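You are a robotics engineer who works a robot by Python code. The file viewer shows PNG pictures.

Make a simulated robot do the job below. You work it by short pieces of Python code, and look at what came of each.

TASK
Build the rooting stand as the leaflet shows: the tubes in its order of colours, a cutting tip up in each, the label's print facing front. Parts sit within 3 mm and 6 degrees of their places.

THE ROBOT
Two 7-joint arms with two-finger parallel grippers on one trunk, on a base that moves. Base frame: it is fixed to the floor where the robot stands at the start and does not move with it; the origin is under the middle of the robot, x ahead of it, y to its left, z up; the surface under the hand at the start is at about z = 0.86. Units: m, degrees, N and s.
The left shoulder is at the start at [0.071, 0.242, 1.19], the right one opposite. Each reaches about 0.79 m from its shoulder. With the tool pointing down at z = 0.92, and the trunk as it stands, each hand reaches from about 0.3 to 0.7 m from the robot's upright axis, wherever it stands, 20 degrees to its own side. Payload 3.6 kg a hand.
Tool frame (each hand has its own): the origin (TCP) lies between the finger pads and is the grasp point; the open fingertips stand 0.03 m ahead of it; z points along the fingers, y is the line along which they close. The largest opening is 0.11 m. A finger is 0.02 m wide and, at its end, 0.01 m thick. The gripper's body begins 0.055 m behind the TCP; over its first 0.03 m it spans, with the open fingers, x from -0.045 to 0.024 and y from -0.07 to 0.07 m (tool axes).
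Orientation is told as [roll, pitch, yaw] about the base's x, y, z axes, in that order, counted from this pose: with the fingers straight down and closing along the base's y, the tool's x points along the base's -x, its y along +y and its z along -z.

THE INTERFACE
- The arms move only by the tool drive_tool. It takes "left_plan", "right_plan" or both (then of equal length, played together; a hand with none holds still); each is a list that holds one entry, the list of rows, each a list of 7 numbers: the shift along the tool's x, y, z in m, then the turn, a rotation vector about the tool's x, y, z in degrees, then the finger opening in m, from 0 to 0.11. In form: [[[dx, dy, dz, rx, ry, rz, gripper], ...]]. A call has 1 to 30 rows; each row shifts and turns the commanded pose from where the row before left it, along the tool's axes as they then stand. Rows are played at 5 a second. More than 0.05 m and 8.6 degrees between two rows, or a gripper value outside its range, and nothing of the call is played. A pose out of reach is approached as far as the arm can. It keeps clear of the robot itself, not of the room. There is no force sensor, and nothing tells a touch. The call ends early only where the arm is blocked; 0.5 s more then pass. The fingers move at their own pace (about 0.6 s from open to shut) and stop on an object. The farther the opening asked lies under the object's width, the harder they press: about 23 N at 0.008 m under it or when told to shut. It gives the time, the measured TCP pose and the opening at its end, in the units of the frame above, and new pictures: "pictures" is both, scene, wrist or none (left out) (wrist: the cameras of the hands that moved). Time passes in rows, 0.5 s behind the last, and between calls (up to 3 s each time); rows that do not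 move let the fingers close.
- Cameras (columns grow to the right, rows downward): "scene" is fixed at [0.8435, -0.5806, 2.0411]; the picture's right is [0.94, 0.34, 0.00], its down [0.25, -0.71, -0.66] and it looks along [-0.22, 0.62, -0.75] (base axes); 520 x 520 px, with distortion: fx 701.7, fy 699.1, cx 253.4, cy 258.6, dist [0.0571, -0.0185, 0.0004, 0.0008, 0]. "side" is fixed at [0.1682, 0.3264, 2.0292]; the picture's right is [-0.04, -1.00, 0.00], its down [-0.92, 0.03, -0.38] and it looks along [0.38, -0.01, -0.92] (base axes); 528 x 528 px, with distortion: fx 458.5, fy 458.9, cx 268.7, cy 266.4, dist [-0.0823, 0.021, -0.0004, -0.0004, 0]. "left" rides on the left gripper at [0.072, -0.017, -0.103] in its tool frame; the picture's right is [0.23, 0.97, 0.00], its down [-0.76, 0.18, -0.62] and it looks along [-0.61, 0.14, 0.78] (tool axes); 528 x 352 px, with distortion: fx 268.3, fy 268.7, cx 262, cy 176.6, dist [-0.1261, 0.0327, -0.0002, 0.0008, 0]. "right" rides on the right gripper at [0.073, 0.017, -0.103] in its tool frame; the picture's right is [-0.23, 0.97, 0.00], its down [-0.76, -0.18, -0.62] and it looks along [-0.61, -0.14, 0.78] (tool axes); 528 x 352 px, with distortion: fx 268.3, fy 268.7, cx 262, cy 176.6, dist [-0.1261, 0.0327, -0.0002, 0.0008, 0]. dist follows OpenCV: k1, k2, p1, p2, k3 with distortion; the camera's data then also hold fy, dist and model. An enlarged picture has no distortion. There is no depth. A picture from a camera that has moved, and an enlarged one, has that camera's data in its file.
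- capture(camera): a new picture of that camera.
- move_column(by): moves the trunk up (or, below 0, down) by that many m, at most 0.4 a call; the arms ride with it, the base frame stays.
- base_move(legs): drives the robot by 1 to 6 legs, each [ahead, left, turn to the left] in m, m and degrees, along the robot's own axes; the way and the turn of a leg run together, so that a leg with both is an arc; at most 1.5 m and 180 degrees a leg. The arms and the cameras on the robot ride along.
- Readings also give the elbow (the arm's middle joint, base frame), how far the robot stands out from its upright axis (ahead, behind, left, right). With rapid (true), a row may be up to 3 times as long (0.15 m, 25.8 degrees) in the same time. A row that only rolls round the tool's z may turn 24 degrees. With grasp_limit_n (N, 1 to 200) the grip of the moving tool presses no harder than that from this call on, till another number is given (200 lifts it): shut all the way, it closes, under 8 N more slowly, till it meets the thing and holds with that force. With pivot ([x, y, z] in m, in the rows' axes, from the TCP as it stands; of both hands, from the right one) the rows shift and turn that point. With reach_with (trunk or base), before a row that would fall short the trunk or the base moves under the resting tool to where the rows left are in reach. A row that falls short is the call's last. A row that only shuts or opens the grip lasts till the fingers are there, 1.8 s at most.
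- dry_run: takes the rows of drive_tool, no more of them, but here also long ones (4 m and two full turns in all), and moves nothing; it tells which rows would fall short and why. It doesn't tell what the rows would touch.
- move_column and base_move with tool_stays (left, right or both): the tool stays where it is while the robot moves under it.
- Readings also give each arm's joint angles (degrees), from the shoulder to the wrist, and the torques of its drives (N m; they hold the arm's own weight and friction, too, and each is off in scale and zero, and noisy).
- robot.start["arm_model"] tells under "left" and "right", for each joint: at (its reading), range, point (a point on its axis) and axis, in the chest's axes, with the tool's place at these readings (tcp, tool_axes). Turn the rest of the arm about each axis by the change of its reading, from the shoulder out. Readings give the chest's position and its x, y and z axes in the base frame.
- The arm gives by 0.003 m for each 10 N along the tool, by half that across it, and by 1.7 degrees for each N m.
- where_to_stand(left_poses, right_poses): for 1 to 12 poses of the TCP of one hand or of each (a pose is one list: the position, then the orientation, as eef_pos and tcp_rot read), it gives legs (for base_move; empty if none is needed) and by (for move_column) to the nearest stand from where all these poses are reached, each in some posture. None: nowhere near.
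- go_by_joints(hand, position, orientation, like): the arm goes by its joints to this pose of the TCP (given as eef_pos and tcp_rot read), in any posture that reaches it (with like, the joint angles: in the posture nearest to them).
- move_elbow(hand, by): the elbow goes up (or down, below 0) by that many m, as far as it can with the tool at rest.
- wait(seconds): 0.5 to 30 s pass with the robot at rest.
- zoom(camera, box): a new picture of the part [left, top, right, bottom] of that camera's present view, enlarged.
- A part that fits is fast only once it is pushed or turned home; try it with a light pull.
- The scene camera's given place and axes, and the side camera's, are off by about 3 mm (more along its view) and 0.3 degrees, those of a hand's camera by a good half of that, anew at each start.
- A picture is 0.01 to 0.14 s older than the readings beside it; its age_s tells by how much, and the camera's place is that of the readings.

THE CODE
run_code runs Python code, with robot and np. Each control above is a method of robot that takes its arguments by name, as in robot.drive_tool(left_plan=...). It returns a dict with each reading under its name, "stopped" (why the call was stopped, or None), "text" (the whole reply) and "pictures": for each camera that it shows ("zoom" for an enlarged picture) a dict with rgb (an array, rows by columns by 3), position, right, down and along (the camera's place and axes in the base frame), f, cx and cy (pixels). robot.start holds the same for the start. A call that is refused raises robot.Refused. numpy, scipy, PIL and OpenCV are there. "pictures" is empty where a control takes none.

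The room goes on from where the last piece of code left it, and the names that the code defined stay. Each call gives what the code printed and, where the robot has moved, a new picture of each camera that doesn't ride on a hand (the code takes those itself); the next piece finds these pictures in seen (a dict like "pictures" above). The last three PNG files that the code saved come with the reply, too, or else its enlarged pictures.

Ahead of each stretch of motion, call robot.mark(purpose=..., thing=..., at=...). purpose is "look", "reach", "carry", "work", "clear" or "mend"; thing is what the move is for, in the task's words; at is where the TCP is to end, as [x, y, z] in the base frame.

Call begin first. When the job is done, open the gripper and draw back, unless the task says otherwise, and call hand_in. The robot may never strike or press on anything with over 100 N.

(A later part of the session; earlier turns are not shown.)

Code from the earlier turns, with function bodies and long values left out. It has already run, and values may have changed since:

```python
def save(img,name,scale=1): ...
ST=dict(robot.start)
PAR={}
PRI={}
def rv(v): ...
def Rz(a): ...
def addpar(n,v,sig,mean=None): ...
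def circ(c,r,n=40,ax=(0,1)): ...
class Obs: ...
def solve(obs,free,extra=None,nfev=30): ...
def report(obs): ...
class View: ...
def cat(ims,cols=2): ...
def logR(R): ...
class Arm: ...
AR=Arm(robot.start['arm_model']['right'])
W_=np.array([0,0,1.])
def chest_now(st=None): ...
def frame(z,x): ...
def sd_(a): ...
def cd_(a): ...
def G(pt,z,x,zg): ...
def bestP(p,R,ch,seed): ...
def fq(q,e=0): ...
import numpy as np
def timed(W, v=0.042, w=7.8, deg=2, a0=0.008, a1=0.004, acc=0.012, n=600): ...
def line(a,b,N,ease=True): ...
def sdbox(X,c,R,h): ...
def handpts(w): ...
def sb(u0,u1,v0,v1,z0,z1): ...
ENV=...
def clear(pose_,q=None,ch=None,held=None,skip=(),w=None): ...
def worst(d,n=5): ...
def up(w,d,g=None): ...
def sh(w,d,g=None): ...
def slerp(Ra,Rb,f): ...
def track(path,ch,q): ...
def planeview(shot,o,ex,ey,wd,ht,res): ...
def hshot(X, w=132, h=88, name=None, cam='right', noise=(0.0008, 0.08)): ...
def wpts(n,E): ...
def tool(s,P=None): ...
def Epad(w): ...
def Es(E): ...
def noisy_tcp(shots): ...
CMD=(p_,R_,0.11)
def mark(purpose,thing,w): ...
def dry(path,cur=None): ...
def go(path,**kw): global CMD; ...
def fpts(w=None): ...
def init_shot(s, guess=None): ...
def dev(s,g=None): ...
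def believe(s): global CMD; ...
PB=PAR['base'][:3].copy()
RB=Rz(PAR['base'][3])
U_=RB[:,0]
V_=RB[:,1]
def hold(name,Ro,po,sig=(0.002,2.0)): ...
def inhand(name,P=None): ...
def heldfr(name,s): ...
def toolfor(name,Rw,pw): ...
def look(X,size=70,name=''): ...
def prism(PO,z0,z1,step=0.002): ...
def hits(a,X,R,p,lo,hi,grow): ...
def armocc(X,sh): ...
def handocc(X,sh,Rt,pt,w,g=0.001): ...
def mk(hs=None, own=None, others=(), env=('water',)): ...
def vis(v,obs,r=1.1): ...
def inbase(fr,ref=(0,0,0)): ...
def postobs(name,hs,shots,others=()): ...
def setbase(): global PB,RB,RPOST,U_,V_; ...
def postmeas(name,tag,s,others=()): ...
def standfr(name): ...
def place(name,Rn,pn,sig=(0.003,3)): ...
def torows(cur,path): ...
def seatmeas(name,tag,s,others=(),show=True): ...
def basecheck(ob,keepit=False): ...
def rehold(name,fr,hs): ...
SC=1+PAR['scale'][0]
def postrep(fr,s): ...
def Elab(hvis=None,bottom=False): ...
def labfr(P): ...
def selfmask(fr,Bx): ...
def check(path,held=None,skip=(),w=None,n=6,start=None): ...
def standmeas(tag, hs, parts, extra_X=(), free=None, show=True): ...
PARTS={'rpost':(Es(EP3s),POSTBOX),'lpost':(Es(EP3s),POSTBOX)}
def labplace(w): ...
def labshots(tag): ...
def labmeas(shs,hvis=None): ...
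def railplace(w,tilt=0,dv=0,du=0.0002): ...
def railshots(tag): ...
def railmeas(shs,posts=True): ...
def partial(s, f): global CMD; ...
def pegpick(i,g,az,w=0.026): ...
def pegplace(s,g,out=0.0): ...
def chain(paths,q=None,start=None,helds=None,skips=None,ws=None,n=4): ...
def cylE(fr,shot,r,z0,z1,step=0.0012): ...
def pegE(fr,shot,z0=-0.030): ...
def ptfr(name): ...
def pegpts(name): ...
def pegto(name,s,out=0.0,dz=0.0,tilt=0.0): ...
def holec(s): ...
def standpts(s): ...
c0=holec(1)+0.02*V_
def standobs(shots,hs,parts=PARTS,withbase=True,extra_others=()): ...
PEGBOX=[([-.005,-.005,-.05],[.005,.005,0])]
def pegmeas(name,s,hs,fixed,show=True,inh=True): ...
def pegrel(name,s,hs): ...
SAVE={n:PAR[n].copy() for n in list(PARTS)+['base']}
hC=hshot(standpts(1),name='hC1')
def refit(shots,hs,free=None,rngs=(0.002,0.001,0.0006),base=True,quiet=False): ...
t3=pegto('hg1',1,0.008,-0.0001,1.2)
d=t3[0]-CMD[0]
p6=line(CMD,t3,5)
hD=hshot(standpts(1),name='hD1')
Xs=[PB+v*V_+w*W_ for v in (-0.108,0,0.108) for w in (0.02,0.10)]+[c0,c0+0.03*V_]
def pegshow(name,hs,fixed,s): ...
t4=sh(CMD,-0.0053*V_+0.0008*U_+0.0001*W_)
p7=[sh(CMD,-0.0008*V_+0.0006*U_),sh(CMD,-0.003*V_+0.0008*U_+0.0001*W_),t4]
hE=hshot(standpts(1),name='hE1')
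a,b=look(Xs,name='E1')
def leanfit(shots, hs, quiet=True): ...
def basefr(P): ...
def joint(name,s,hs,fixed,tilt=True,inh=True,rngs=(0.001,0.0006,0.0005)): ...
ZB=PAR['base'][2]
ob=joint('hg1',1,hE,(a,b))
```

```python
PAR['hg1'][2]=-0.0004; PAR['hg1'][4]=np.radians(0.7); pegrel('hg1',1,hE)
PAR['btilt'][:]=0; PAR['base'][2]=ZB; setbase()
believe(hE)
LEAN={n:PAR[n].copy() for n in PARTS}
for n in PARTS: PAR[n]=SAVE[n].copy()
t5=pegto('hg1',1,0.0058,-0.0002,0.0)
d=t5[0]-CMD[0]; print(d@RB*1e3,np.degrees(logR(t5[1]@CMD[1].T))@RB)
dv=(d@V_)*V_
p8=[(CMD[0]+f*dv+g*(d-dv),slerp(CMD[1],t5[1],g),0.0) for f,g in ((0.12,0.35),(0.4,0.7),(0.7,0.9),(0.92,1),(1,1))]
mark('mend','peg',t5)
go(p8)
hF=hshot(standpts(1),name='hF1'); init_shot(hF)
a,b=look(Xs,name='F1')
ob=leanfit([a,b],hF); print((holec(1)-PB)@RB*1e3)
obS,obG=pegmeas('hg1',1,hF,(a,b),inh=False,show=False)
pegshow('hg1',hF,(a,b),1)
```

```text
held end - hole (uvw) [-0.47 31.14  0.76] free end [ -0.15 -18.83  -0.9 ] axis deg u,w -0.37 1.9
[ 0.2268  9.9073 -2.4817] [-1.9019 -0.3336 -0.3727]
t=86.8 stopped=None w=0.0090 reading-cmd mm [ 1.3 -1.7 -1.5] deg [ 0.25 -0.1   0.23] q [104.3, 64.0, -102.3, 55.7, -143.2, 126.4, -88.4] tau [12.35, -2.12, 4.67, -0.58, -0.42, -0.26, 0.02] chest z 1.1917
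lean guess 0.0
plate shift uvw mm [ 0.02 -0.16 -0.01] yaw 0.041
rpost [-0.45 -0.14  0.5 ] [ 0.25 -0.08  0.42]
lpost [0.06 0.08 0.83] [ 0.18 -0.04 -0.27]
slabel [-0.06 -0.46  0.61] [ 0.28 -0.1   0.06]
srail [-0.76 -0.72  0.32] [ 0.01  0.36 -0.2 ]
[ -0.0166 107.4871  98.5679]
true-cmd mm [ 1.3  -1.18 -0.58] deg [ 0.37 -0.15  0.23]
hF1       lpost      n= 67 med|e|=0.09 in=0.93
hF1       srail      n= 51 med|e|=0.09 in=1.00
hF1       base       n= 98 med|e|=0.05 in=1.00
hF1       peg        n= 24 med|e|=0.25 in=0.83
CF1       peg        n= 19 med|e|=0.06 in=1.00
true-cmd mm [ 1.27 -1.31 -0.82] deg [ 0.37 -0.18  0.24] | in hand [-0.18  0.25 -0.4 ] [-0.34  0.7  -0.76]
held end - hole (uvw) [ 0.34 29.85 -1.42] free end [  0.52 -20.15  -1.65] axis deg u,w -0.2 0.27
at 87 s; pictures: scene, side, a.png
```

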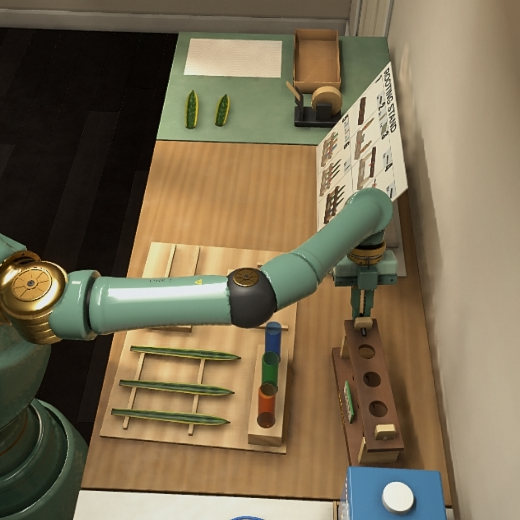

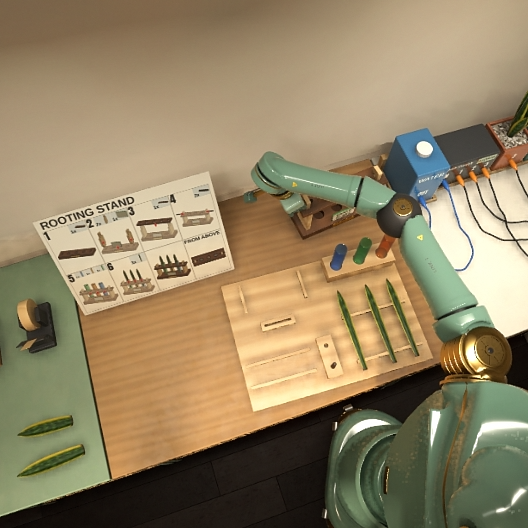

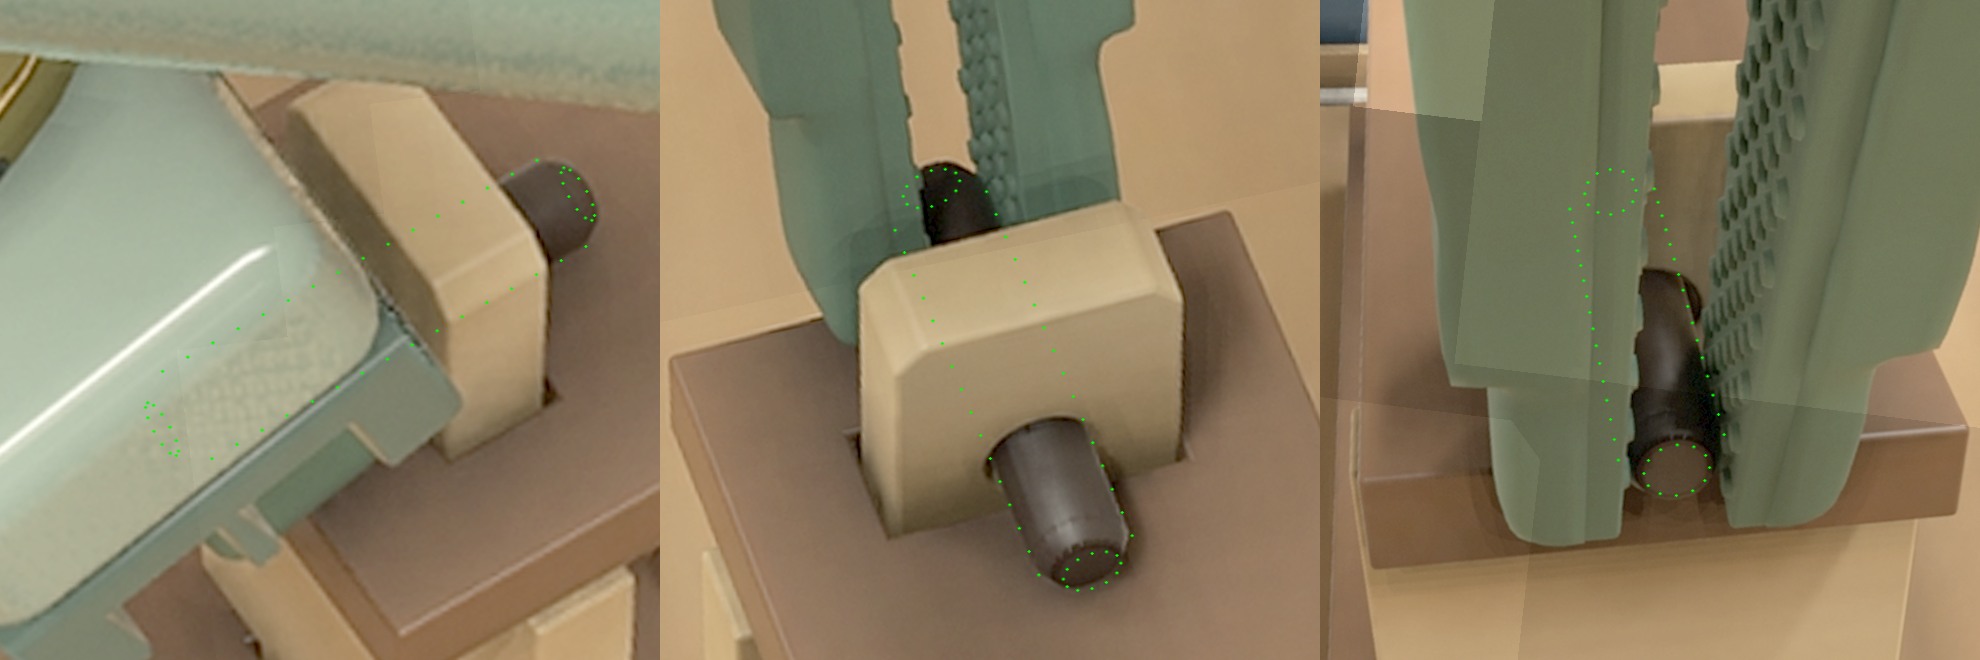

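```python
believe(hF)
TIPC=np.array([-0.0097,0,0.0303])
def pushpose(s,v,R=None,g=0.0):
    R=CMD[1] if R is None else R; c=holec(s)
    return (c+s*v*V_-0.0005*W_-R@TIPC,R,g)
tip=CMD[0]+CMD[1]@TIPC; print((tip-holec(1))@RB*1e3)
o1=(CMD[0],CMD[1],0.016)
bk=pushpose(1,0.0335,g=0.016)
mark('clear','peg',bk)
go([o1]+[sh(x,[0,0,0.0006]) for x in line(o1,bk,3)[:2]]+[bk])
fw=pushpose(1,0.0275)
mark('work','peg',fw)
bk0=(bk[0],bk[1],0.0)
go([bk0]+line(bk0,fw,3))
hG=hshot(standpts(1),name='hG1'); init_shot(hG)
a,b=look(Xs,name='G1')
ob=refit([a,b],hG,quiet=True)
place('lpeg',frame([0,1,0],[0,0,-1]),np.array([0,0.133,0.0973])*SC,sig=(0.005,2)); PRI['lpeg']=(np.zeros(6),np.array([0.0007,0.008,0.0004,0.02,0.001,0.03]))
def pegfit(n,s,hs,shots,v0):
    PAR[n][:]=0; PAR[n][1]=v0; fr=standfr(n); oth=[(standfr(m),PARTS[m][1]) for m in PARTS]
    for r_ in (0.002,0.001,0.0006):
        ob=[]
        for s_ in shots:
            R,p=fr(PAR); c=R.T@(s_.Rp()[1]-p); E=[cylE(fr,s_,0.0049,-0.047,-0.003)]
            if c[2]>0: E.append(circ([0,0,0],0.0031,24))
            else: E.append(circ([0,0,-0.05],0.0031,24))
            ob.append(Obs(s_,fr,np.vstack(E),name=n,sig=0.00015,mask=mk(hs,None,oth)))
        for o in ob: o.search(r_,thr=1.2)
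        solve(ob,[n])
    report(ob); print(n,(PAR[n][:3]*1e3).round(2),np.degrees(PAR[n][3:]).round(2))
    R,p=fr(PAR); print('outer end - hole',((p-holec(s))@RB*1e3).round(2)); ims=[]
    for s_ in shots:
        v=View(s_,holec(s)+s*0.005*V_,0.036,660).gam(0.55); v.model(fr,np.vstack([cylE(fr,s_,0.005,-0.048,-0.002,0.003),circ([0,0,-0.05],0.003,12),circ([0,0,0],0.003,12)]),(0,255,0),0.9); ims.append(v.img)
    save(cat(ims,3),'a.png')
def handfit(hs,extra=()):
    obS=standobs([hs],hs,extra_others=extra)
    for r_ in (0.003,0.0015,0.0007):
        for o in obS: o.search(r_,thr=1.5)
        solve(obS,[hs.key],noisy_tcp([hs]))
    report(obS); print(dev(hs)); return obS
handfit(hG); R,p=tool(hG); print('tip corner',(p+R@TIPC-holec(1))@RB*1e3)
pegfit('lpeg',1,hG,(a,b,hG),0.003)
```

```text
[ 0.4009 12.4336 -1.7992]
t=88.2 stopped=None w=0.0160 reading-cmd mm [0.1 1.6 1.3] deg [-0.16  0.17 -0.05] q [103.9, 60.0, -102.3, 51.7, -142.7, 126.8, -88.6] tau [13.16, -1.21, 5.07, -0.74, -0.37, -0.23, 0.05] chest z 1.1917
t=89.6 stopped=None w=0.0003 reading-cmd mm [-1.   2.2  0.9] deg [-0.16  0.17 -0.05] q [104.3, 61.3, -102.5, 53.3, -142.9, 126.9, -88.5] tau [12.35, -1.53, 5.21, -0.37, -0.27, -0.16, -0.06] chest z 1.1917
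plate shift uvw mm [-0.04 -0.04 -0.02] yaw -0.009
rpost [-0.29  0.12  0.53] [ 0.39 -0.14  0.39]
lpost [0.11 0.13 0.84] [ 0.2 -0.1 -0.3]
slabel [ 0.09 -0.11  0.08] [ 0.41 -0.14  0.08]
srail [-0.75 -0.74  0.29] [ 0.02  0.39 -0.2 ]
hG1       lpost      n= 64 med|e|=0.06 in=0.98
hG1       srail      n= 51 med|e|=0.14 in=0.94
hG1       base       n=101 med|e|=0.07 in=0.98
true-cmd mm [-0.07  0.4   0.86] deg [-0.15  0.   -0.03]
tip corner [ 0.1174 27.8772  0.431 ]
CG1       lpeg       n= 47 med|e|=0.16 in=0.79
lpeg [0.5  2.16 0.1 ] [-2.54  0.   -0.89]
outer end - hole [ 0.56 27.31 -1.43]
at 90 s; pictures: scene, side, a.png
```

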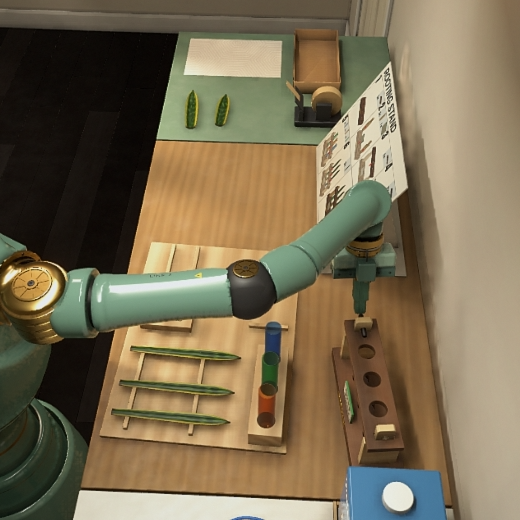

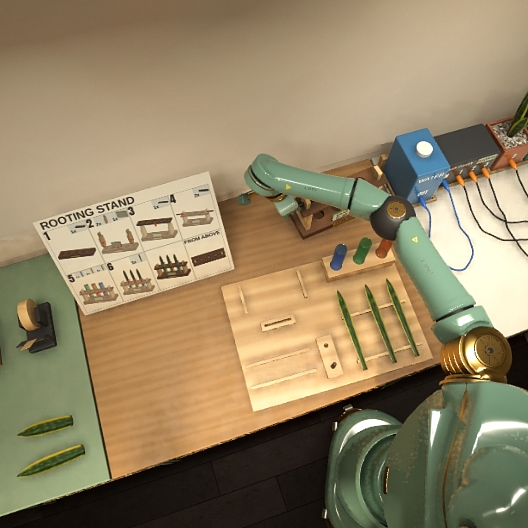

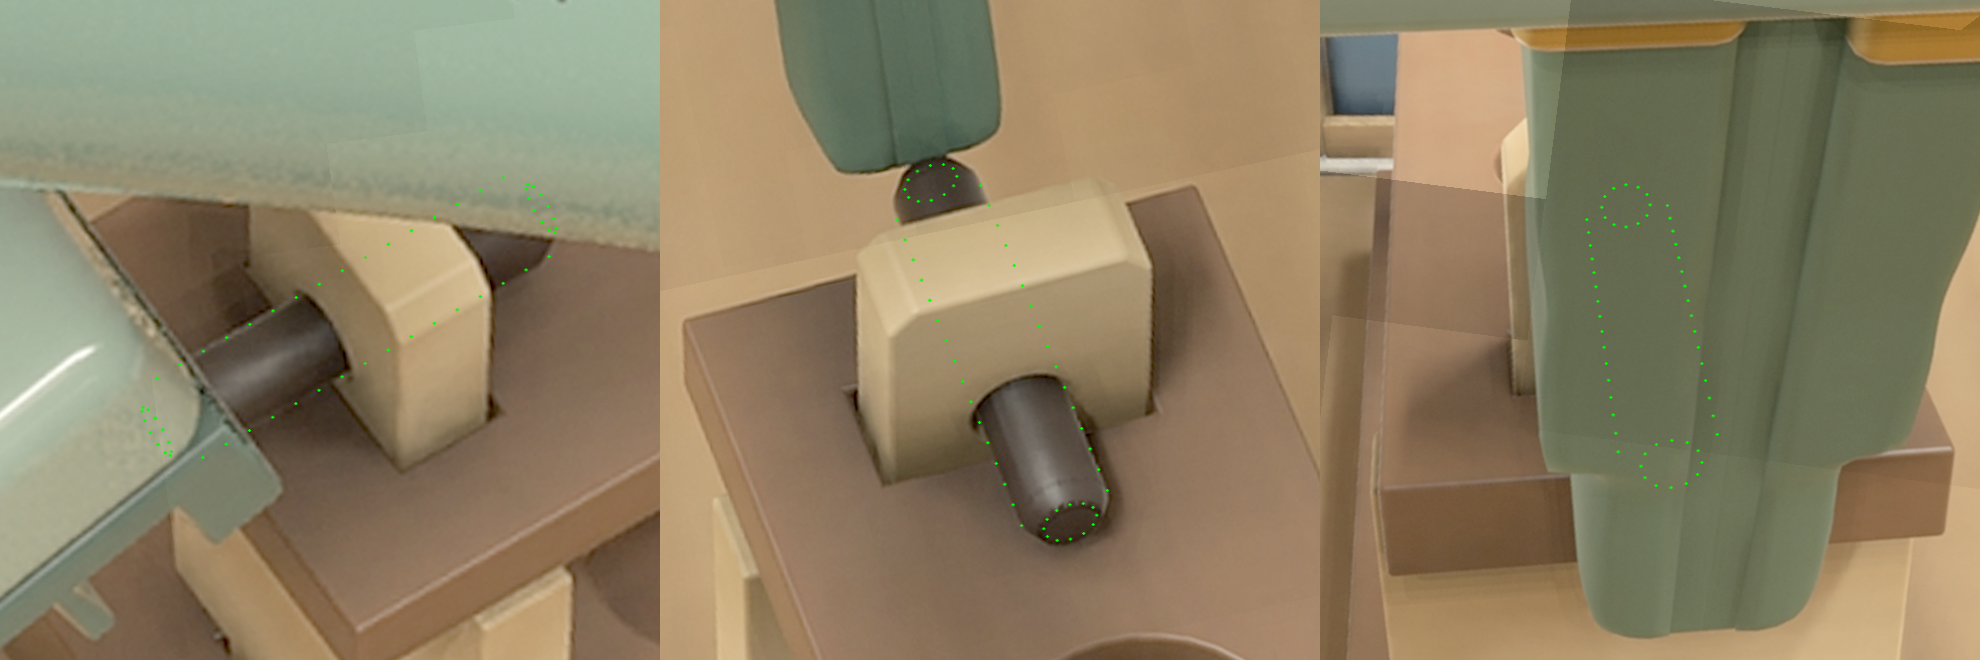

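```python
fw2=sh(CMD,-0.0028*V_-0.0002*W_)
mark('work','peg',fw2)
go(line(CMD,fw2,2,False))
hH=hshot(standpts(1),name='hH1'); init_shot(hH)
a,b=look(Xs,name='H1')
ob=refit([a,b],hH,quiet=True)
handfit(hH); R,p=tool(hH); print('tip corner',(p+R@TIPC-holec(1))@RB*1e3)
PRI['lpeg']=(np.zeros(6),np.array([0.0007,0.008,0.0002,0.002,0.001,0.03]))
pegfit('lpeg',1,hH,(a,b,hH),0.0)
```

```text
t=90.3 stopped=None w=0.0003 reading-cmd mm [ 0.4  1.3 -0.3] deg [-0.16  0.17 -0.05] q [104.3, 61.9, -102.5, 53.9, -142.9, 126.8, -88.3] tau [12.28, -1.62, 5.18, -0.78, -0.35, -0.17, -0.06] chest z 1.1917
plate shift uvw mm [ 0.01  0.03 -0.02] yaw 0.001
rpost [-0.32  0.06  0.55] [ 0.37 -0.13  0.39]
lpost [0.09 0.07 0.9 ] [ 0.2  -0.08 -0.36]
slabel [ 0.08 -0.12  0.08] [ 0.4  -0.15  0.08]
srail [-0.74 -0.76  0.31] [ 0.03  0.38 -0.18]
hH1       lpost      n= 64 med|e|=0.06 in=0.97
hH1       srail      n= 53 med|e|=0.15 in=0.94
hH1       base       n=101 med|e|=0.06 in=0.98
true-cmd mm [-0.4   0.29  0.34] deg [-0.13  0.01 -0.01]
tip corner [-0.2503 25.1414 -0.3387]
CH1       lpeg       n= 50 med|e|=0.15 in=0.76
lpeg [ 0.6  -0.02  0.03] [-0.03  0.   -0.39]
outer end - hole [ 0.64 25.18 -1.57]
at 90 s; pictures: scene, side, a.png
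```

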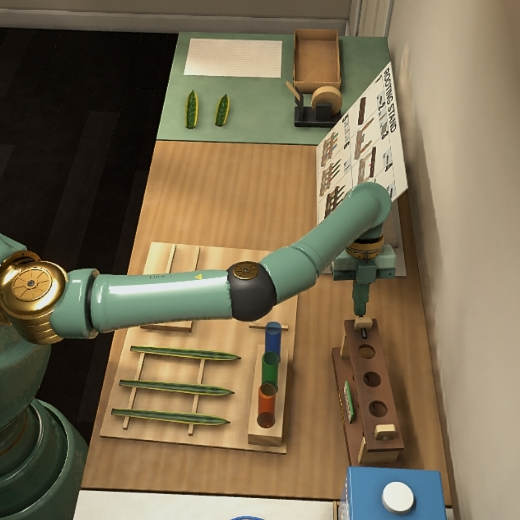

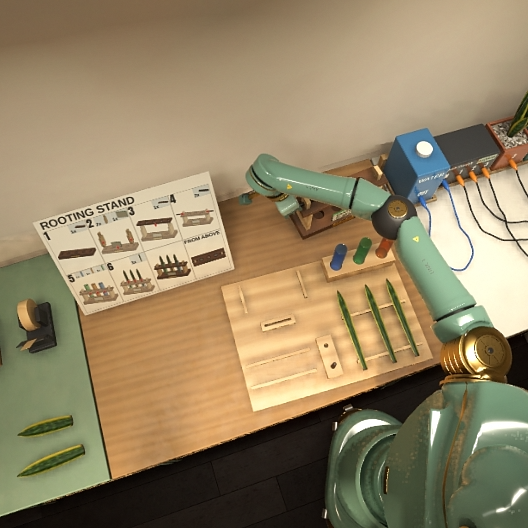

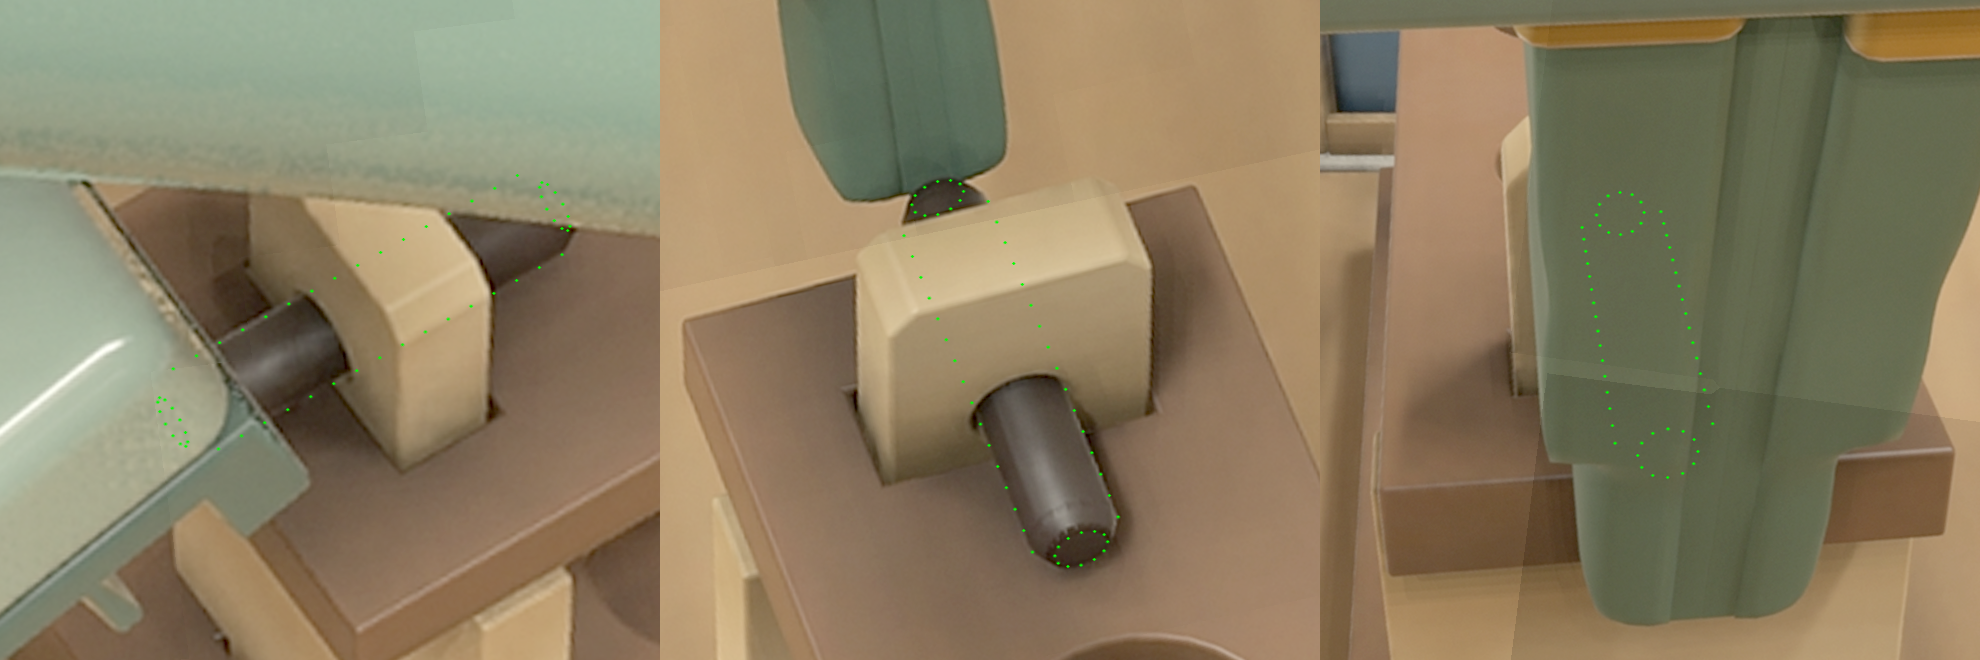

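```python
def standenv():
    ENV['plate']=sb(-0.04,0.04,-0.13,0.13,-0.022,0) if False else ENV['plate']
for k in ('plate','rpost','rpostt','lpost','lpostt','slabel','srail','water','cap','timer'):
    c,R,h=ENV[k]; print(k,((c-PB)@RB*1e3).round(1),(h*1e3).round(1),np.degrees(np.arctan2(R[1,0],R[0,0])).round(1))
```

```text
plate [  1.5   2.2 -10.8] [ 45. 130.  11.] 23.0
rpost [   0.6 -105.4   40.6] [32.   6.  40.5] 22.9
rpostt [   0.6 -105.4  101.1] [15.  6. 20.] 22.9
lpost [  0.6 110.5  40.6] [32.   6.  40.5] 22.9
lpostt [  0.6 110.5 101.1] [15.  6. 20.] 22.9
slabel [-33.8   2.7  16.1] [ 2. 35. 16.] 22.7
srail [ 0.2  2.5 86.2] [ 30.  130.    6.1] 22.8
water [ -11.9 -238.3   63. ] [70.  52.  84.5] 16.8
cap [ -11.8 -237.3  139.5] [21. 21. 21.] 16.8
timer [ -18.6 -385.5   48.5] [65. 95. 70.] 16.8
at 90 s; pictures: none, as the robot has not moved
```

```python
def standenv():
    ENV['plate']=sb(-0.0435,0.0465,-0.13,0.13,-0.022,0)
    for s,n in ((1,'lpost'),(-1,'rpost')):
        ENV[n]=sb(-0.032,0.032,s*0.108-0.006,s*0.108+0.006,0,0.081); ENV[n+'t']=sb(-0.015,0.015,s*0.108-0.006,s*0.108+0.006,0.081,0.121)
    ENV['slabel']=sb(-0.0365,-0.0325,-0.035,0.035,0,0.032); ENV['srail']=sb(-0.031,0.030,-0.1305,0.13,0.080,0.0922)
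standenv(); ENV['lpeg']=sb(-0.005,0.005,0.083,0.133,0.092,0.103)
SAVE={n:PAR[n].copy() for n in list(PARTS)+['base']}
def pegpick2(g,az,ge,gz,w=0.024): return G(PAR['p_peg2']-ge*W_,cd_(g)*Rz(13.5+az)[:,0]-sd_(g)*W_,W_,gz)+(w,)
def nomhold(name,pk):
    Rp_=frame(W_,pk[1][:,2]); hold(name,pk[1].T@Rp_,pk[1].T@(PAR['p_peg2']-pk[0]),sig=(0.001,1.5))
def pegat(name,s,tipv,tilt=0.0,dz=0.0,side=None):
    # free end at tipv from the hole's centre; side is the direction from the hole toward the hand
    side=s*V_ if side is None else side; ax=side*cd_(tilt)+W_*sd_(tilt)
    return toolfor(name,frame(ax,-W_),holec(s)+tipv*side+dz*W_+0.05*ax)+(0.0,)
ch=chest_now()
for g_,ge,gz in ((20,0.012,0.025),(22,0.014,0.025),(24,0.016,0.025),(22,0.016,0.024)):
    for az in (128,135,142):
        pk=pegpick2(g_,az,ge,gz); q,e=bestP(pk[0],pk[1],ch,[100,110,-130,125,-35,40,-115])
        print(g_,ge,az,fq(q,e),worst(clear(pk,q,ch,skip=('peg2',)),4))
    nomhold('hg2',pk)
    for tl in (0,5):
        pl=pegat('hg2',-1,0.010,tl,0.004); q,e=bestP(pl[0],pl[1],ch,[110,100,-100,50,-125,100,90])
        print('     outside tilt',tl,fq(q,e),worst(clear(pl,q,ch,pegpts('hg2'),w=0.01),5))
```

```text
20 0.012 128 [  80   98 -125  129    1   30 -154] m=14 small/leaf1 9.2, finger/pegblock 9.7, small/tray 24.2, finger/tray 26.3
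20 0.012 135 [  75   96 -118  125  -11   37 -146] m=18 small/leaf1 9.2, finger/pegblock 9.7, small/tray 24.2, finger/tray 26.3
20 0.012 142 [  74   93 -114  122  -20   44 -141] m=22 small/leaf1 9.2, finger/pegblock 9.7, arm/green 16.8, wrist/blue 21.7
     outside tilt 0 [  99   97  -91   31 -108  115   42] m=28 finger/water 1.8, held/srail 5.1, held/rpostt 6.3, body/cap 11.9, finger/srail 17.1
     outside tilt 5 [  97   99  -87   38 -114  113   48] m=36 held/srail 5.3, held/rpostt 5.8, finger/water 7.2, held/rpost 17.8, finger/srail 18.4
22 0.014 128 [  81   99 -125  130   -3   27 -149] m=13 finger/pegblock 7.7, small/leaf1 10.5, finger/tray 24.3, small/tray 25.5
22 0.014 135 [  75   96 -117  126  -14   34 -142] m=17 finger/pegblock 7.7, small/leaf1 10.5, finger/tray 24.3, small/tray 25.5
22 0.014 142 [  75   94 -113  123  -23   42 -137] m=21 finger/pegblock 7.7, small/leaf1 10.5, arm/green 19.4, wrist/blue 23.4
     outside tilt 0 [ 100   96  -92   28 -106  115   40] m=26 finger/water 1.7, held/srail 5.1, held/rpostt 6.3, body/cap 10.5, finger/srail 15.6
     outside tilt 5 [  98   99  -88   36 -112  114   46] m=34 held/srail 5.3, held/rpostt 5.8, finger/water 7.3, finger/srail 17.0, held/rpost 17.8
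24 0.016 128 [  80   99 -124  131   -7   25 -143] m=12 finger/pegblock 5.7, small/leaf1 11.9, finger/tray 22.3, small/tray 26.9
24 0.016 135 [  76   96 -116  127  -18   32 -136] m=16 finger/pegblock 5.7, small/leaf1 11.9, finger/tray 22.3, small/tray 26.9
24 0.016 142 [  75   94 -113  124  -27   40 -133] m=20 finger/pegblock 5.7, small/leaf1 11.9, finger/tray 22.3, arm/green 22.3
     outside tilt 0 [ 100   95  -94   25 -104  117   37] m=22 finger/water 2.1, held/srail 5.1, held/rpostt 6.3, body/cap 9.1, finger/srail 14.3
     outside tilt 5 [  99   98  -89   34 -110  114   45] m=32 held/srail 5.3, held/rpostt 5.8, finger/water 7.6, finger/srail 15.7, held/rpost 17.8
22 0.016 128 [  80   98 -125  130   -1   27 -150] m=14 finger/pegblock 5.3, small/leaf1 8.2, finger/tray 21.9, small/tray 23.2
22 0.016 135 [  75   96 -117  126  -13   34 -142] m=17 finger/pegblock 5.3, small/leaf1 8.2, finger/tray 21.9, small/tray 23.2
22 0.016 142 [  74   93 -113  122  -23   42 -138] m=21 finger/pegblock 5.3, small/leaf1 8.2, arm/green 19.3, finger/tray 21.9
     outside tilt 0 [ 100   97  -93   29 -106  115   41] m=27 finger/water 3.9, held/srail 5.1, held/rpostt 6.3, body/cap 11.8, finger/srail 13.2
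     outside tilt 5 [  98   99  -89   37 -112  113   47] m=35 held/srail 5.3, held/rpostt 5.8, finger/water 9.3, finger/srail 14.5, held/rpost 17.8
at 90 s; pictures: none, as the robot has not moved
```

```python
print(ST['left_eef_pos'],ST['left_elbow'],[ (k,ST[k]) for k in ST if 'stand' in k or 'out' in k])
def RyP(psi,th): return frame(cd_(th)*Rz(psi)[:,0]-sd_(th)*W_, sd_(th)*Rz(psi)[:,0]+cd_(th)*W_)
def swing(P,psis,ths,gs):
    return [(np.array(p),RyP(a,t),g) for p,a,t,g in zip(P,psis,ths,gs)]
psi0=22.9+90
for az in (-90,-75,-60,-45,-30,-15,0,20,40,60,80):
    pk=pegpick2(22,az,0.014,0.025); psi=13.5+az
    s0=sh(CMD,0.008*V_+0.003*W_)
    W=[CMD,s0,up(s0,0.05)]+swing([0.6*s0[0]+0.4*pk[0]+[0,0,0.13],0.25*s0[0]+0.75*pk[0]+[0,0,0.15]],[psi0+(psi-psi0)*f for f in (0.4,0.8)],[85,50],[0.01,0.02])+[up(pk,0.08),pk]
    p1=timed(W); print(az,end=' '); chain([p1],skips=[('peg2','lpeg')],n=2); print('      ',dry(p1)[:230])
```

```text
[-0.177, 0.427, 1.2057] [-0.3636, 0.2274, 1.2987] [('stands out', [0.593, 0.301, 0.561, 0.661]), ("right joints allow a turn about the tool's z of", [270.0, -90.0])]
-90   [0] rows 34 finger/pegblock 8@33, finger/srail 15@0 | m 15 J7 err 0.0000 dq 11 [  94   27 -123   90 -112  145  157] m=14
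       every row is in reach
-75   [0] rows 32 finger/pegblock 8@31, finger/srail 15@0 | m 16 J4 err 0.0000 dq 12 [  97   20 -128   94 -116  144  152] m=19
       every row is in reach
-60   [0] rows 31 finger/pegblock 8@30, finger/srail 15@0 | m 11 J4 err 0.0000 dq 12 [  99   14 -131  100 -122  144  150] m=16
       every row is in reach
-45   [0] rows 29 finger/pegblock 8@28, finger/srail 15@0 | m 5 J4 err 0.0000 dq 14 [ 100    9 -133  106 -127  143  149] m=13
       every row is in reach
-30   [0] rows 28 finger/pegblock 8@27, finger/srail 15@0 | m 0 J4 err 0.0017 dq 22 [ 101    4 -136  114 -134  142  149] m=11
       every row is in reach
-15   [0] rows 26 finger/pegblock 8@25, finger/srail 15@0 | m 0 J4 err 0.0238 dq 28 [ 102   -1 -139  122 -140  141  150] m=8
       right hand would fall short: row 16, 17, 18, 19, 20, 21, 22, 23, 24, 25, 26 (row 16: joint 4 at its end (1 is at the shoulder); short by 0.023 m and 8.0 degrees; another posture of the arm reaches the last pose; with reach_with th
0   [0] rows 25 finger/pegblock 8@24, finger/srail 15@0 | m 0 J4 err 0.0485 dq 20 [ 103   -7 -143  130 -148  140  153] m=3
       right hand would fall short: row 14, 15, 16, 17, 18, 19, 20, 21, 22, 23, 24, 25 (row 14: joint 4 at its end (1 is at the shoulder); short by 0.008 m and 2.0 degrees; the last pose is in reach with the trunk moved by 0.05 m; with r
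20   [0] rows 23 finger/pegblock 8@22, finger/srail 15@0 | m 0 J4 err 0.0823 dq 32 [ 102  -12 -147  140 -164  146  149] m=0
       right hand would fall short: row 13, 14, 15, 16, 17, 18, 19, 20, 21, 22, 23 (row 13: joint 4 at its end (1 is at the shoulder); short by 0.023 m and 7.0 degrees; the last pose is in reach with the trunk moved by 0.1 m; with reach_
40   [0] rows 22 finger/pegblock 8@21, finger/srail 15@0 | m 0 J4 err 0.1151 dq 73 [ 105  -20 -147  144 -164  143  148] m=0
       right hand would fall short: row 12, 13, 14, 15, 16, 17, 18, 19, 20, 21, 22 (row 12: joint 4 at its end (1 is at the shoulder); short by 0.017 m and 5.0 degrees; the last pose is in reach with the trunk moved by 0.1 m; with reach_
60   [0] rows 21 finger/pegblock 8@20, small/leaf1 11@20 | m 0 J4 err 0.1246 dq 135 [  44   58 -121  144  -11 -134  -24] m=0
       right hand would fall short: row 12, 13, 14, 15, 16, 17, 18, 19, 20, 21 (row 12: joint 4 at its end (1 is at the shoulder); short by 0.032 m and 8.0 degrees; the last pose is in reach with the trunk moved by 0.05 m; with reach_wit
80   [0] rows 20 finger/pegblock 8@19, small/leaf1 11@19 | m 0 J4 err 0.0849 dq 22 [ 119  147 -147  144  -94   27  -57] m=0
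       right hand would fall short: row 11, 12, 13, 14, 15, 16, 17, 18, 19 (row 11: joint 4 at its end (1 is at the shoulder); short by 0.006 m and 1.0 degrees; the last pose is in reach with the trunk moved by 0.05 m; with reach_with th
at 90 s; pictures: scene, side
```

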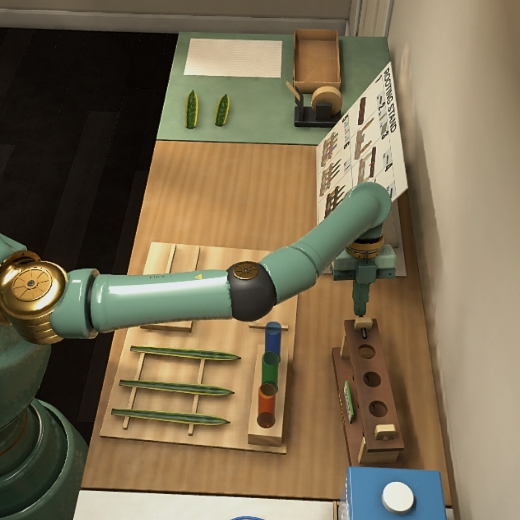

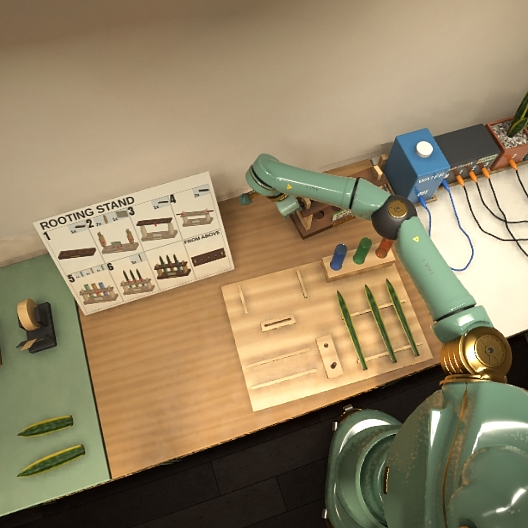

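```python
az=-68; TH2=22; GE2=0.014; GZ2=0.025
pk=pegpick2(TH2,az,GE2,GZ2); psi=13.5+az; pre=up(pk,0.05)
s0=sh(CMD,0.010*V_+0.004*W_)
W=[CMD,s0,sh(s0,0.05*W_+0.005*V_)]+swing([0.68*s0[0]+0.32*pk[0]+[0,0.03,0.13],0.27*s0[0]+0.73*pk[0]+[0,0.04,0.15]],[psi0+(psi-psi0)*f for f in (0.38,0.8)],[90,55],[0.01,0.02])+[up(pk,0.10),pre]
p1=timed(W,w=8.3); p2=line(pre,pk,5); pkc=(pk[0],pk[1],0.0)
nomhold('hg2',pk)
hov=pegat('hg2',-1,0.011,8,0.008)
l0=[up(pkc,d) for d in (0.004,0.011,0.021)]
W=[l0[-1],up(pkc,0.06)]+swing([pk[0]+[0.07,0.01,0.16],np.array([0.66,0.08,1.11])],[psi,-62],[40,80],[0,0])+[sh(hov,0.09*W_+0.012*V_),up(hov,0.04),hov]
p3=l0+timed(W,a0=0.016)
chain([p1,p2,p3],skips=[('lpeg',),('peg2',),('peg2','pegblock','tray','table')],helds=[None,None,pegpts('hg2')],ws=[None,None,0.01],n=5)
print(dry(p1)); print(dry(p1+p2+p3))
Q=track(p1,chest_now(),np.radians(ST['right_joint angles'])); ch=chest_now()
for (q,e),w in list(zip(Q,p1))[::3]+[(Q[-1],p1[-1])]: print(w[0].round(3),fq(q),'wrist',(w[0]-0.188*w[1][:,2]).round(3),'elbow',(ch[0]+AR.fk(q)[2]@ch[1].T)[3].round(3))
```

```text
[0] rows 30 finger/srail 15@0, finger/lpostt 24@0, finger/peg2 26@29, finger/lpost 34@0, cam/leaflet 49@0 | m 16 J3 err 0.0000 dq 13 [ 106   18 -131  102 -113  145  150] m=16
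  [1] rows 5 finger/pegblock 8@4, finger/tray 24@4, small/stickA 25@4, small/tray 26@4, finger/stickA 29@4 | m 17 J3 err 0.0000 dq 2 [  98   17 -129   96 -119  144  151] m=17
  [2] rows 26 held/rpostt 7@24, held/srail 9@25, finger/water 11@25, held/water 21@25, finger/srail 21@25 | m 0 J1 err 0.0453 dq 80 [  71  100  -72   40 -100  108   51] m=37
every row is in reach
right hand would fall short: row 24, 25, 26, 27, 28, 29, 30 (row 24: joint 3, 6 at its end (1 is at the shoulder); short by 0.071 m and 10.0 degrees; another posture of the arm reaches the last pose; with reach_with the robot looks for a place from which the rows are in reach)
[0.765 0.249 1.012] [ 107   60 -107   52 -140  126  -88] m=24 wrist [0.739 0.311 1.188] elbow [0.611 0.053 1.208]
[0.747 0.256 1.06 ] [ 118   60 -116   55 -136  131  -82] m=27 wrist [0.727 0.314 1.238] elbow [0.609 0.05  1.238]
[0.702 0.257 1.083] [ 123   65 -112   69 -133  133  -52] m=30 wrist [0.697 0.295 1.267] elbow [0.619 0.017 1.244]
[0.654 0.256 1.097] [ 123   72 -105   86 -132  131  -16] m=32 wrist [0.648 0.27  1.284] elbow [ 0.628 -0.014  1.235]
[0.602 0.252 1.102] [ 123   74 -101  103 -135  130   22] m=28 wrist [0.575 0.252 1.288] elbow [ 0.631 -0.026  1.231]
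[0.551 0.246 1.099] [ 127   69 -107  115 -142  134   56] m=22 wrist [0.492 0.249 1.277] elbow [ 0.625 -0.005  1.247]
[0.499 0.237 1.089] [ 133   56 -119  120 -140  139   89] m=23 wrist [0.408 0.262 1.252] elbow [0.597 0.047 1.288]
[0.441 0.218 1.068] [ 130   38 -126  119 -130  142  119] m=21 wrist [0.331 0.286 1.204] elbow [0.54  0.12  1.313]
[0.388 0.19  1.03 ] [ 121   24 -130  111 -117  145  139] m=17 wrist [0.277 0.308 1.126] elbow [0.482 0.182 1.286]
[0.36  0.175 0.98 ] [ 110   18 -131  104 -112  145  149] m=16 wrist [0.258 0.316 1.051] elbow [0.459 0.21  1.23 ]
[0.358 0.174 0.963] [ 106   18 -131  102 -113  145  150] m=16 wrist [0.257 0.316 1.033] elbow [0.457 0.212 1.214]
at 90 s; pictures: scene, side
```

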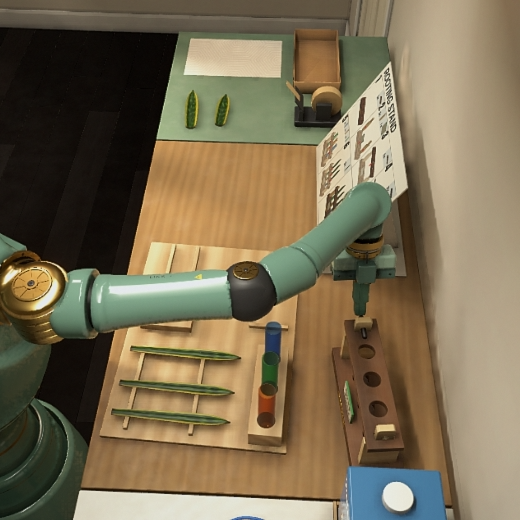

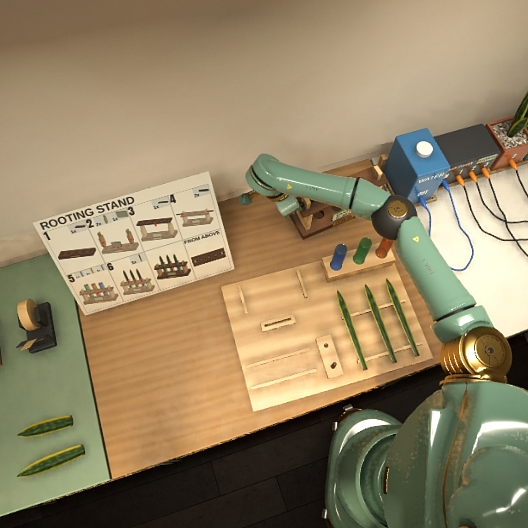

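```python
def mkcarry(pkc,hov,A,tA,pA,B,tB,pB):
    l0=[up(pkc,d) for d in (0.004,0.011,0.021)]
    W=[l0[-1],up(pkc,0.05)]+swing([pkc[0]+A,np.array(B)],[pA,pB],[tA,tB],[0,0])+[sh(hov,0.09*W_+0.012*V_),up(hov,0.04),hov]
    return l0+timed(W,a0=0.016)
for A,tA,pA,B,tB,pB in (([0.04,0.03,0.11],55,-54,[0.60,0.14,1.09],95,-58),([0.05,0.04,0.11],60,-45,[0.62,0.15,1.09],100,-50),([0.06,0.04,0.12],60,-40,[0.65,0.14,1.08],95,-45),([0.06,0.02,0.11],65,-54,[0.62,0.10,1.08],100,-62)):
    p3=mkcarry(pkc,hov,A,tA,pA,B,tB,pB)
    q=chain([p1+p2],skips=[('lpeg','peg2')],n=0)
    chain([p3],q=q,start=pkc,skips=[('peg2','pegblock','tray','table')],helds=[pegpts('hg2')],ws=[0.01],n=5)
    print(dry(p1+p2+p3)[:200])
```

```text
[0] rows 35  | m 16 J3 err 0.0000 dq 13 [  98   17 -129   96 -119  144  151] m=17
  [0] rows 27 held/rpostt 7@25, held/srail 9@26, finger/water 11@26, held/water 21@26, finger/srail 21@26 | m 17 J4 err 0.0000 dq 15 [  75  100  -74   40 -104  109   50] m=37
every row is in reach
  [0] rows 35  | m 16 J3 err 0.0000 dq 13 [  98   17 -129   96 -119  144  151] m=17
  [0] rows 28 held/rpostt 7@26, held/srail 9@27, finger/water 11@27, held/water 21@27, finger/srail 21@27 | m 18 J3 err 0.0000 dq 14 [  76  100  -75   40 -104  109   50] m=37
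every row is in reach
  [0] rows 35  | m 16 J3 err 0.0000 dq 13 [  98   17 -129   96 -119  144  151] m=17
  [0] rows 28 held/rpostt 7@26, held/srail 9@27, finger/water 11@27, held/water 21@27, finger/srail 21@27 | m 18 J3 err 0.0000 dq 14 [  77  100  -75   40 -105  110   50] m=37
every row is in reach
  [0] rows 35  | m 16 J3 err 0.0000 dq 13 [  98   17 -129   96 -119  144  151] m=17
  [0] rows 28 held/rpostt 7@26, held/srail 9@27, finger/water 11@27, held/water 21@27, finger/srail 21@27 | m 13 J4 err 0.0000 dq 15 [  73  100  -73   40 -102  109   51] m=37
every row is in reach
at 90 s; pictures: scene, side
```

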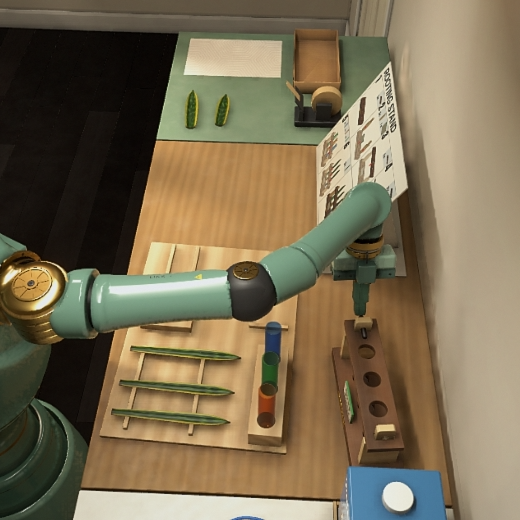

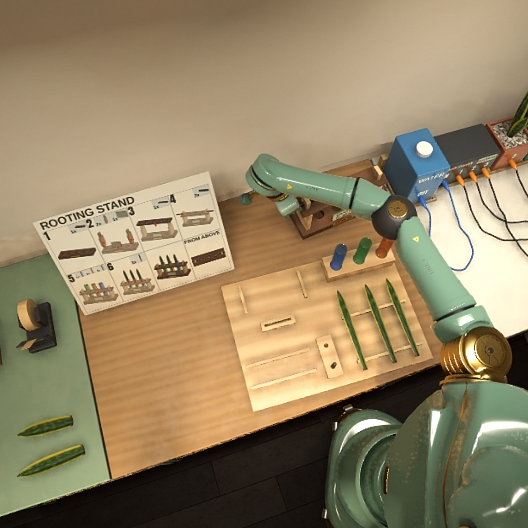

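```python
print((p1[0][0]-CMD[0])@RB*1e3,(p1[1][0]-CMD[0])@RB*1e3)
mark('reach','peg',pre)
go(p1); print(ST['right_elbow'])
P2=PAR['p_peg2']
hP=hshot([P2,P2-0.033*W_],name='hP2'); init_shot(hP)
a2,b2=look([P2],name='pg4')
vs=[View(s_,P2-0.015*W_,0.035,650).gam() for s_ in (hP,a2,b2)]
for x in vs: x.dots(x.uv(np.array([P2,P2-0.033*W_])),(255,0,0),2)
save(cat([x.img for x in vs],3),'a.png')
```

```text
[0.     6.4362 5.9385] [ 0.     11.3759 20.7862]
t=96.9 stopped=None w=0.0240 reading-cmd mm [-1.6  3.2  1.5] deg [-0.19  0.09 -0.16] q [104.6, 19.2, -127.4, 101.7, -119.3, 151.2, 146.8] tau [13.5, 0.27, 5.01, 0.26, 0.27, 0.37, 0.1] chest z 1.1905
[0.4605, 0.2082, 1.2025]
at 97 s; pictures: scene, side, a.png
```

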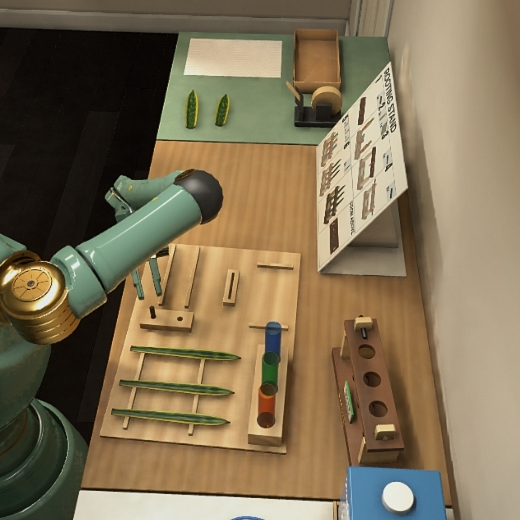

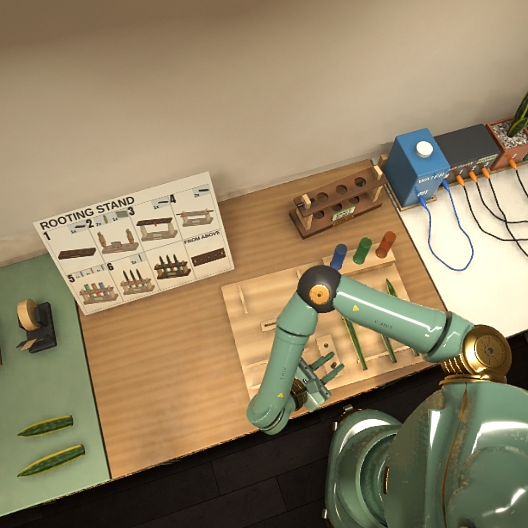

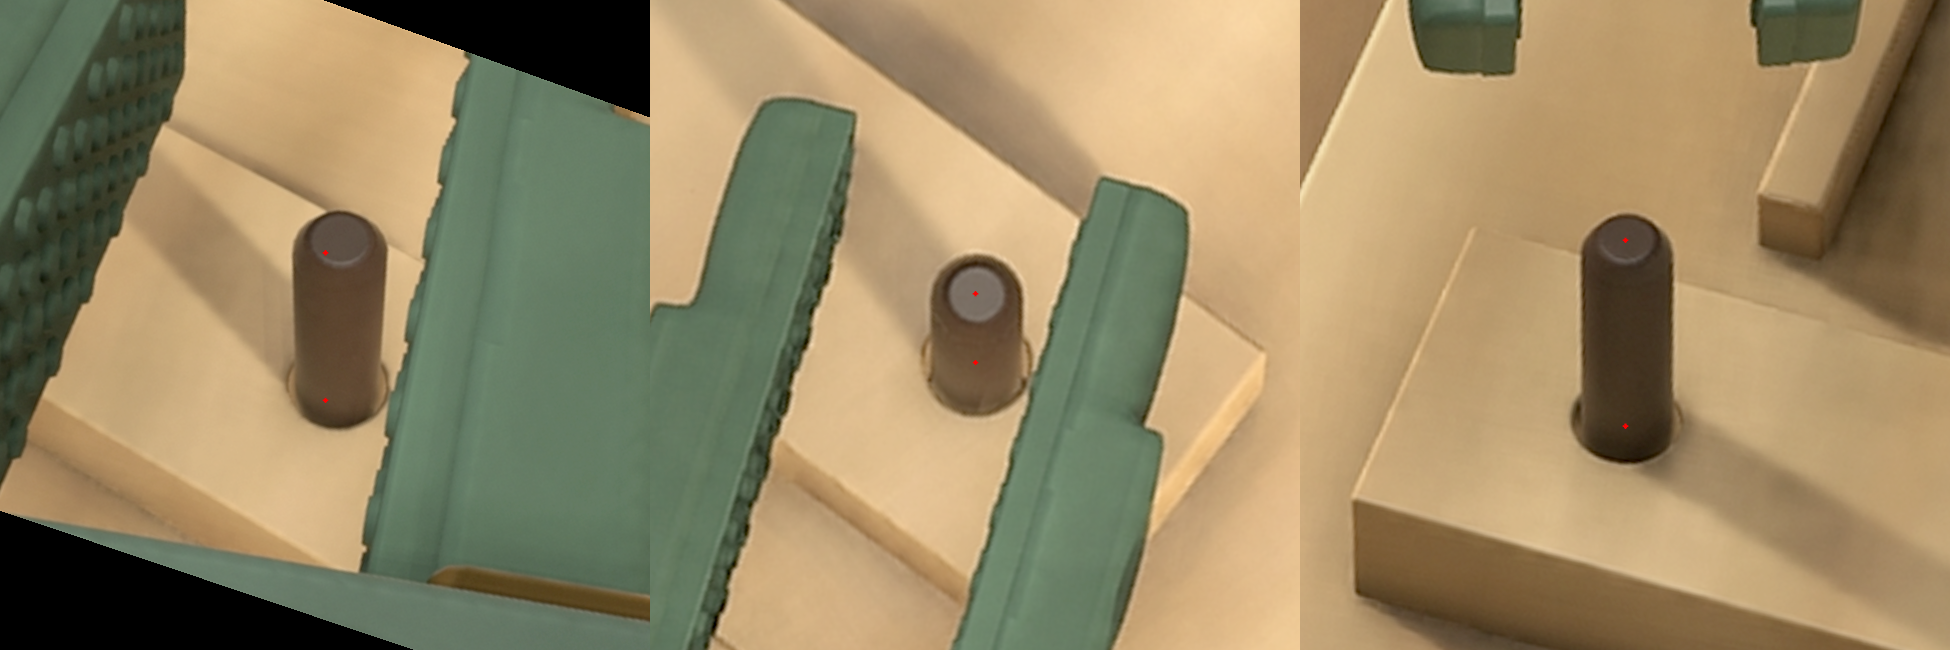

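```python
f2=ptfr('p_peg2')
obP=[Obs(s_,f2,pegE(f2,s_),name='peg',sig=0.0001) for s_ in (hP,a2,b2)]
p0=PAR['p_peg2'].copy()
for r_ in (0.003,0.0015,0.0008,0.0005):
    for o in obP: o.search(r_,thr=1.5)
    solve(obP,['p_peg2',hP.key] if r_<0.002 else [hP.key],noisy_tcp([hP]))
report(obP); print((PAR['p_peg2']-p0)*1e3, dev(hP))
def boxE(k):
    c,R,h=ENV[k]; X=[]
    for ax in range(3):
        o=[i for i in range(3) if i!=ax]
        for s1 in (1,-1):
            for s2 in (1,-1):
                for t in np.arange(-h[ax],h[ax],0.004):
                    x=np.zeros(3); x[ax]=t; x[o[0]]=s1*h[o[0]]; x[o[1]]=s2*h[o[1]]; X.append(c+R@x)
    return np.array(X)
Xw=[PB+v*V_+u*U_+w*W_ for v in (-0.19,-0.26) for u in (-0.08,0,0.06) for w in (0.05,0.15)]
a,b=look(Xs+Xw,name='R0')
ob=refit([a,b],None,quiet=True)
pegfit('lpeg',1,None,(a,b),0.0)
ims=[]
for s_ in (a,b):
    v=View(s_,PB-0.17*V_+0.11*W_,0.11,900).gam()
    for k in ('water','cap'): v.dots(v.uv(boxE(k)),(255,0,0),1)
    ims.append(v.img)
save(cat(ims),'b.png')
```

```text
hP2       peg        n= 66 med|e|=0.05 in=0.89
Spg4      peg        n= 20 med|e|=0.17 in=1.00
Cpg4      peg        n= 66 med|e|=0.10 in=0.85
[ 0.0728  0.0583 -0.256 ] true-cmd mm [-1.54  4.11  2.69] deg [-0.21  0.09 -0.14]
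plate shift uvw mm [ 0.03 -0.01 -0.  ] yaw -0.067
rpost [-0.35 -0.37  0.53] [ 0.14 -0.06  0.19]
lpost [ 0.01 -0.16  0.63] [ 0.02 -0.16 -0.35]
slabel [-0.02 -0.41  0.4 ] [ 0.1  -0.01  0.1 ]
srail [-0.81 -0.79  0.34] [ 0.03  0.23 -0.12]
SR0       lpeg       n= 60 med|e|=0.09 in=0.87
CR0       lpeg       n= 50 med|e|=0.14 in=0.74
lpeg [0.58 0.53 0.05] [-0.03  0.   -0.58]
outer end - hole [ 0.84 25.65 -1.28]
at 97 s; pictures: a.png, b.png
```

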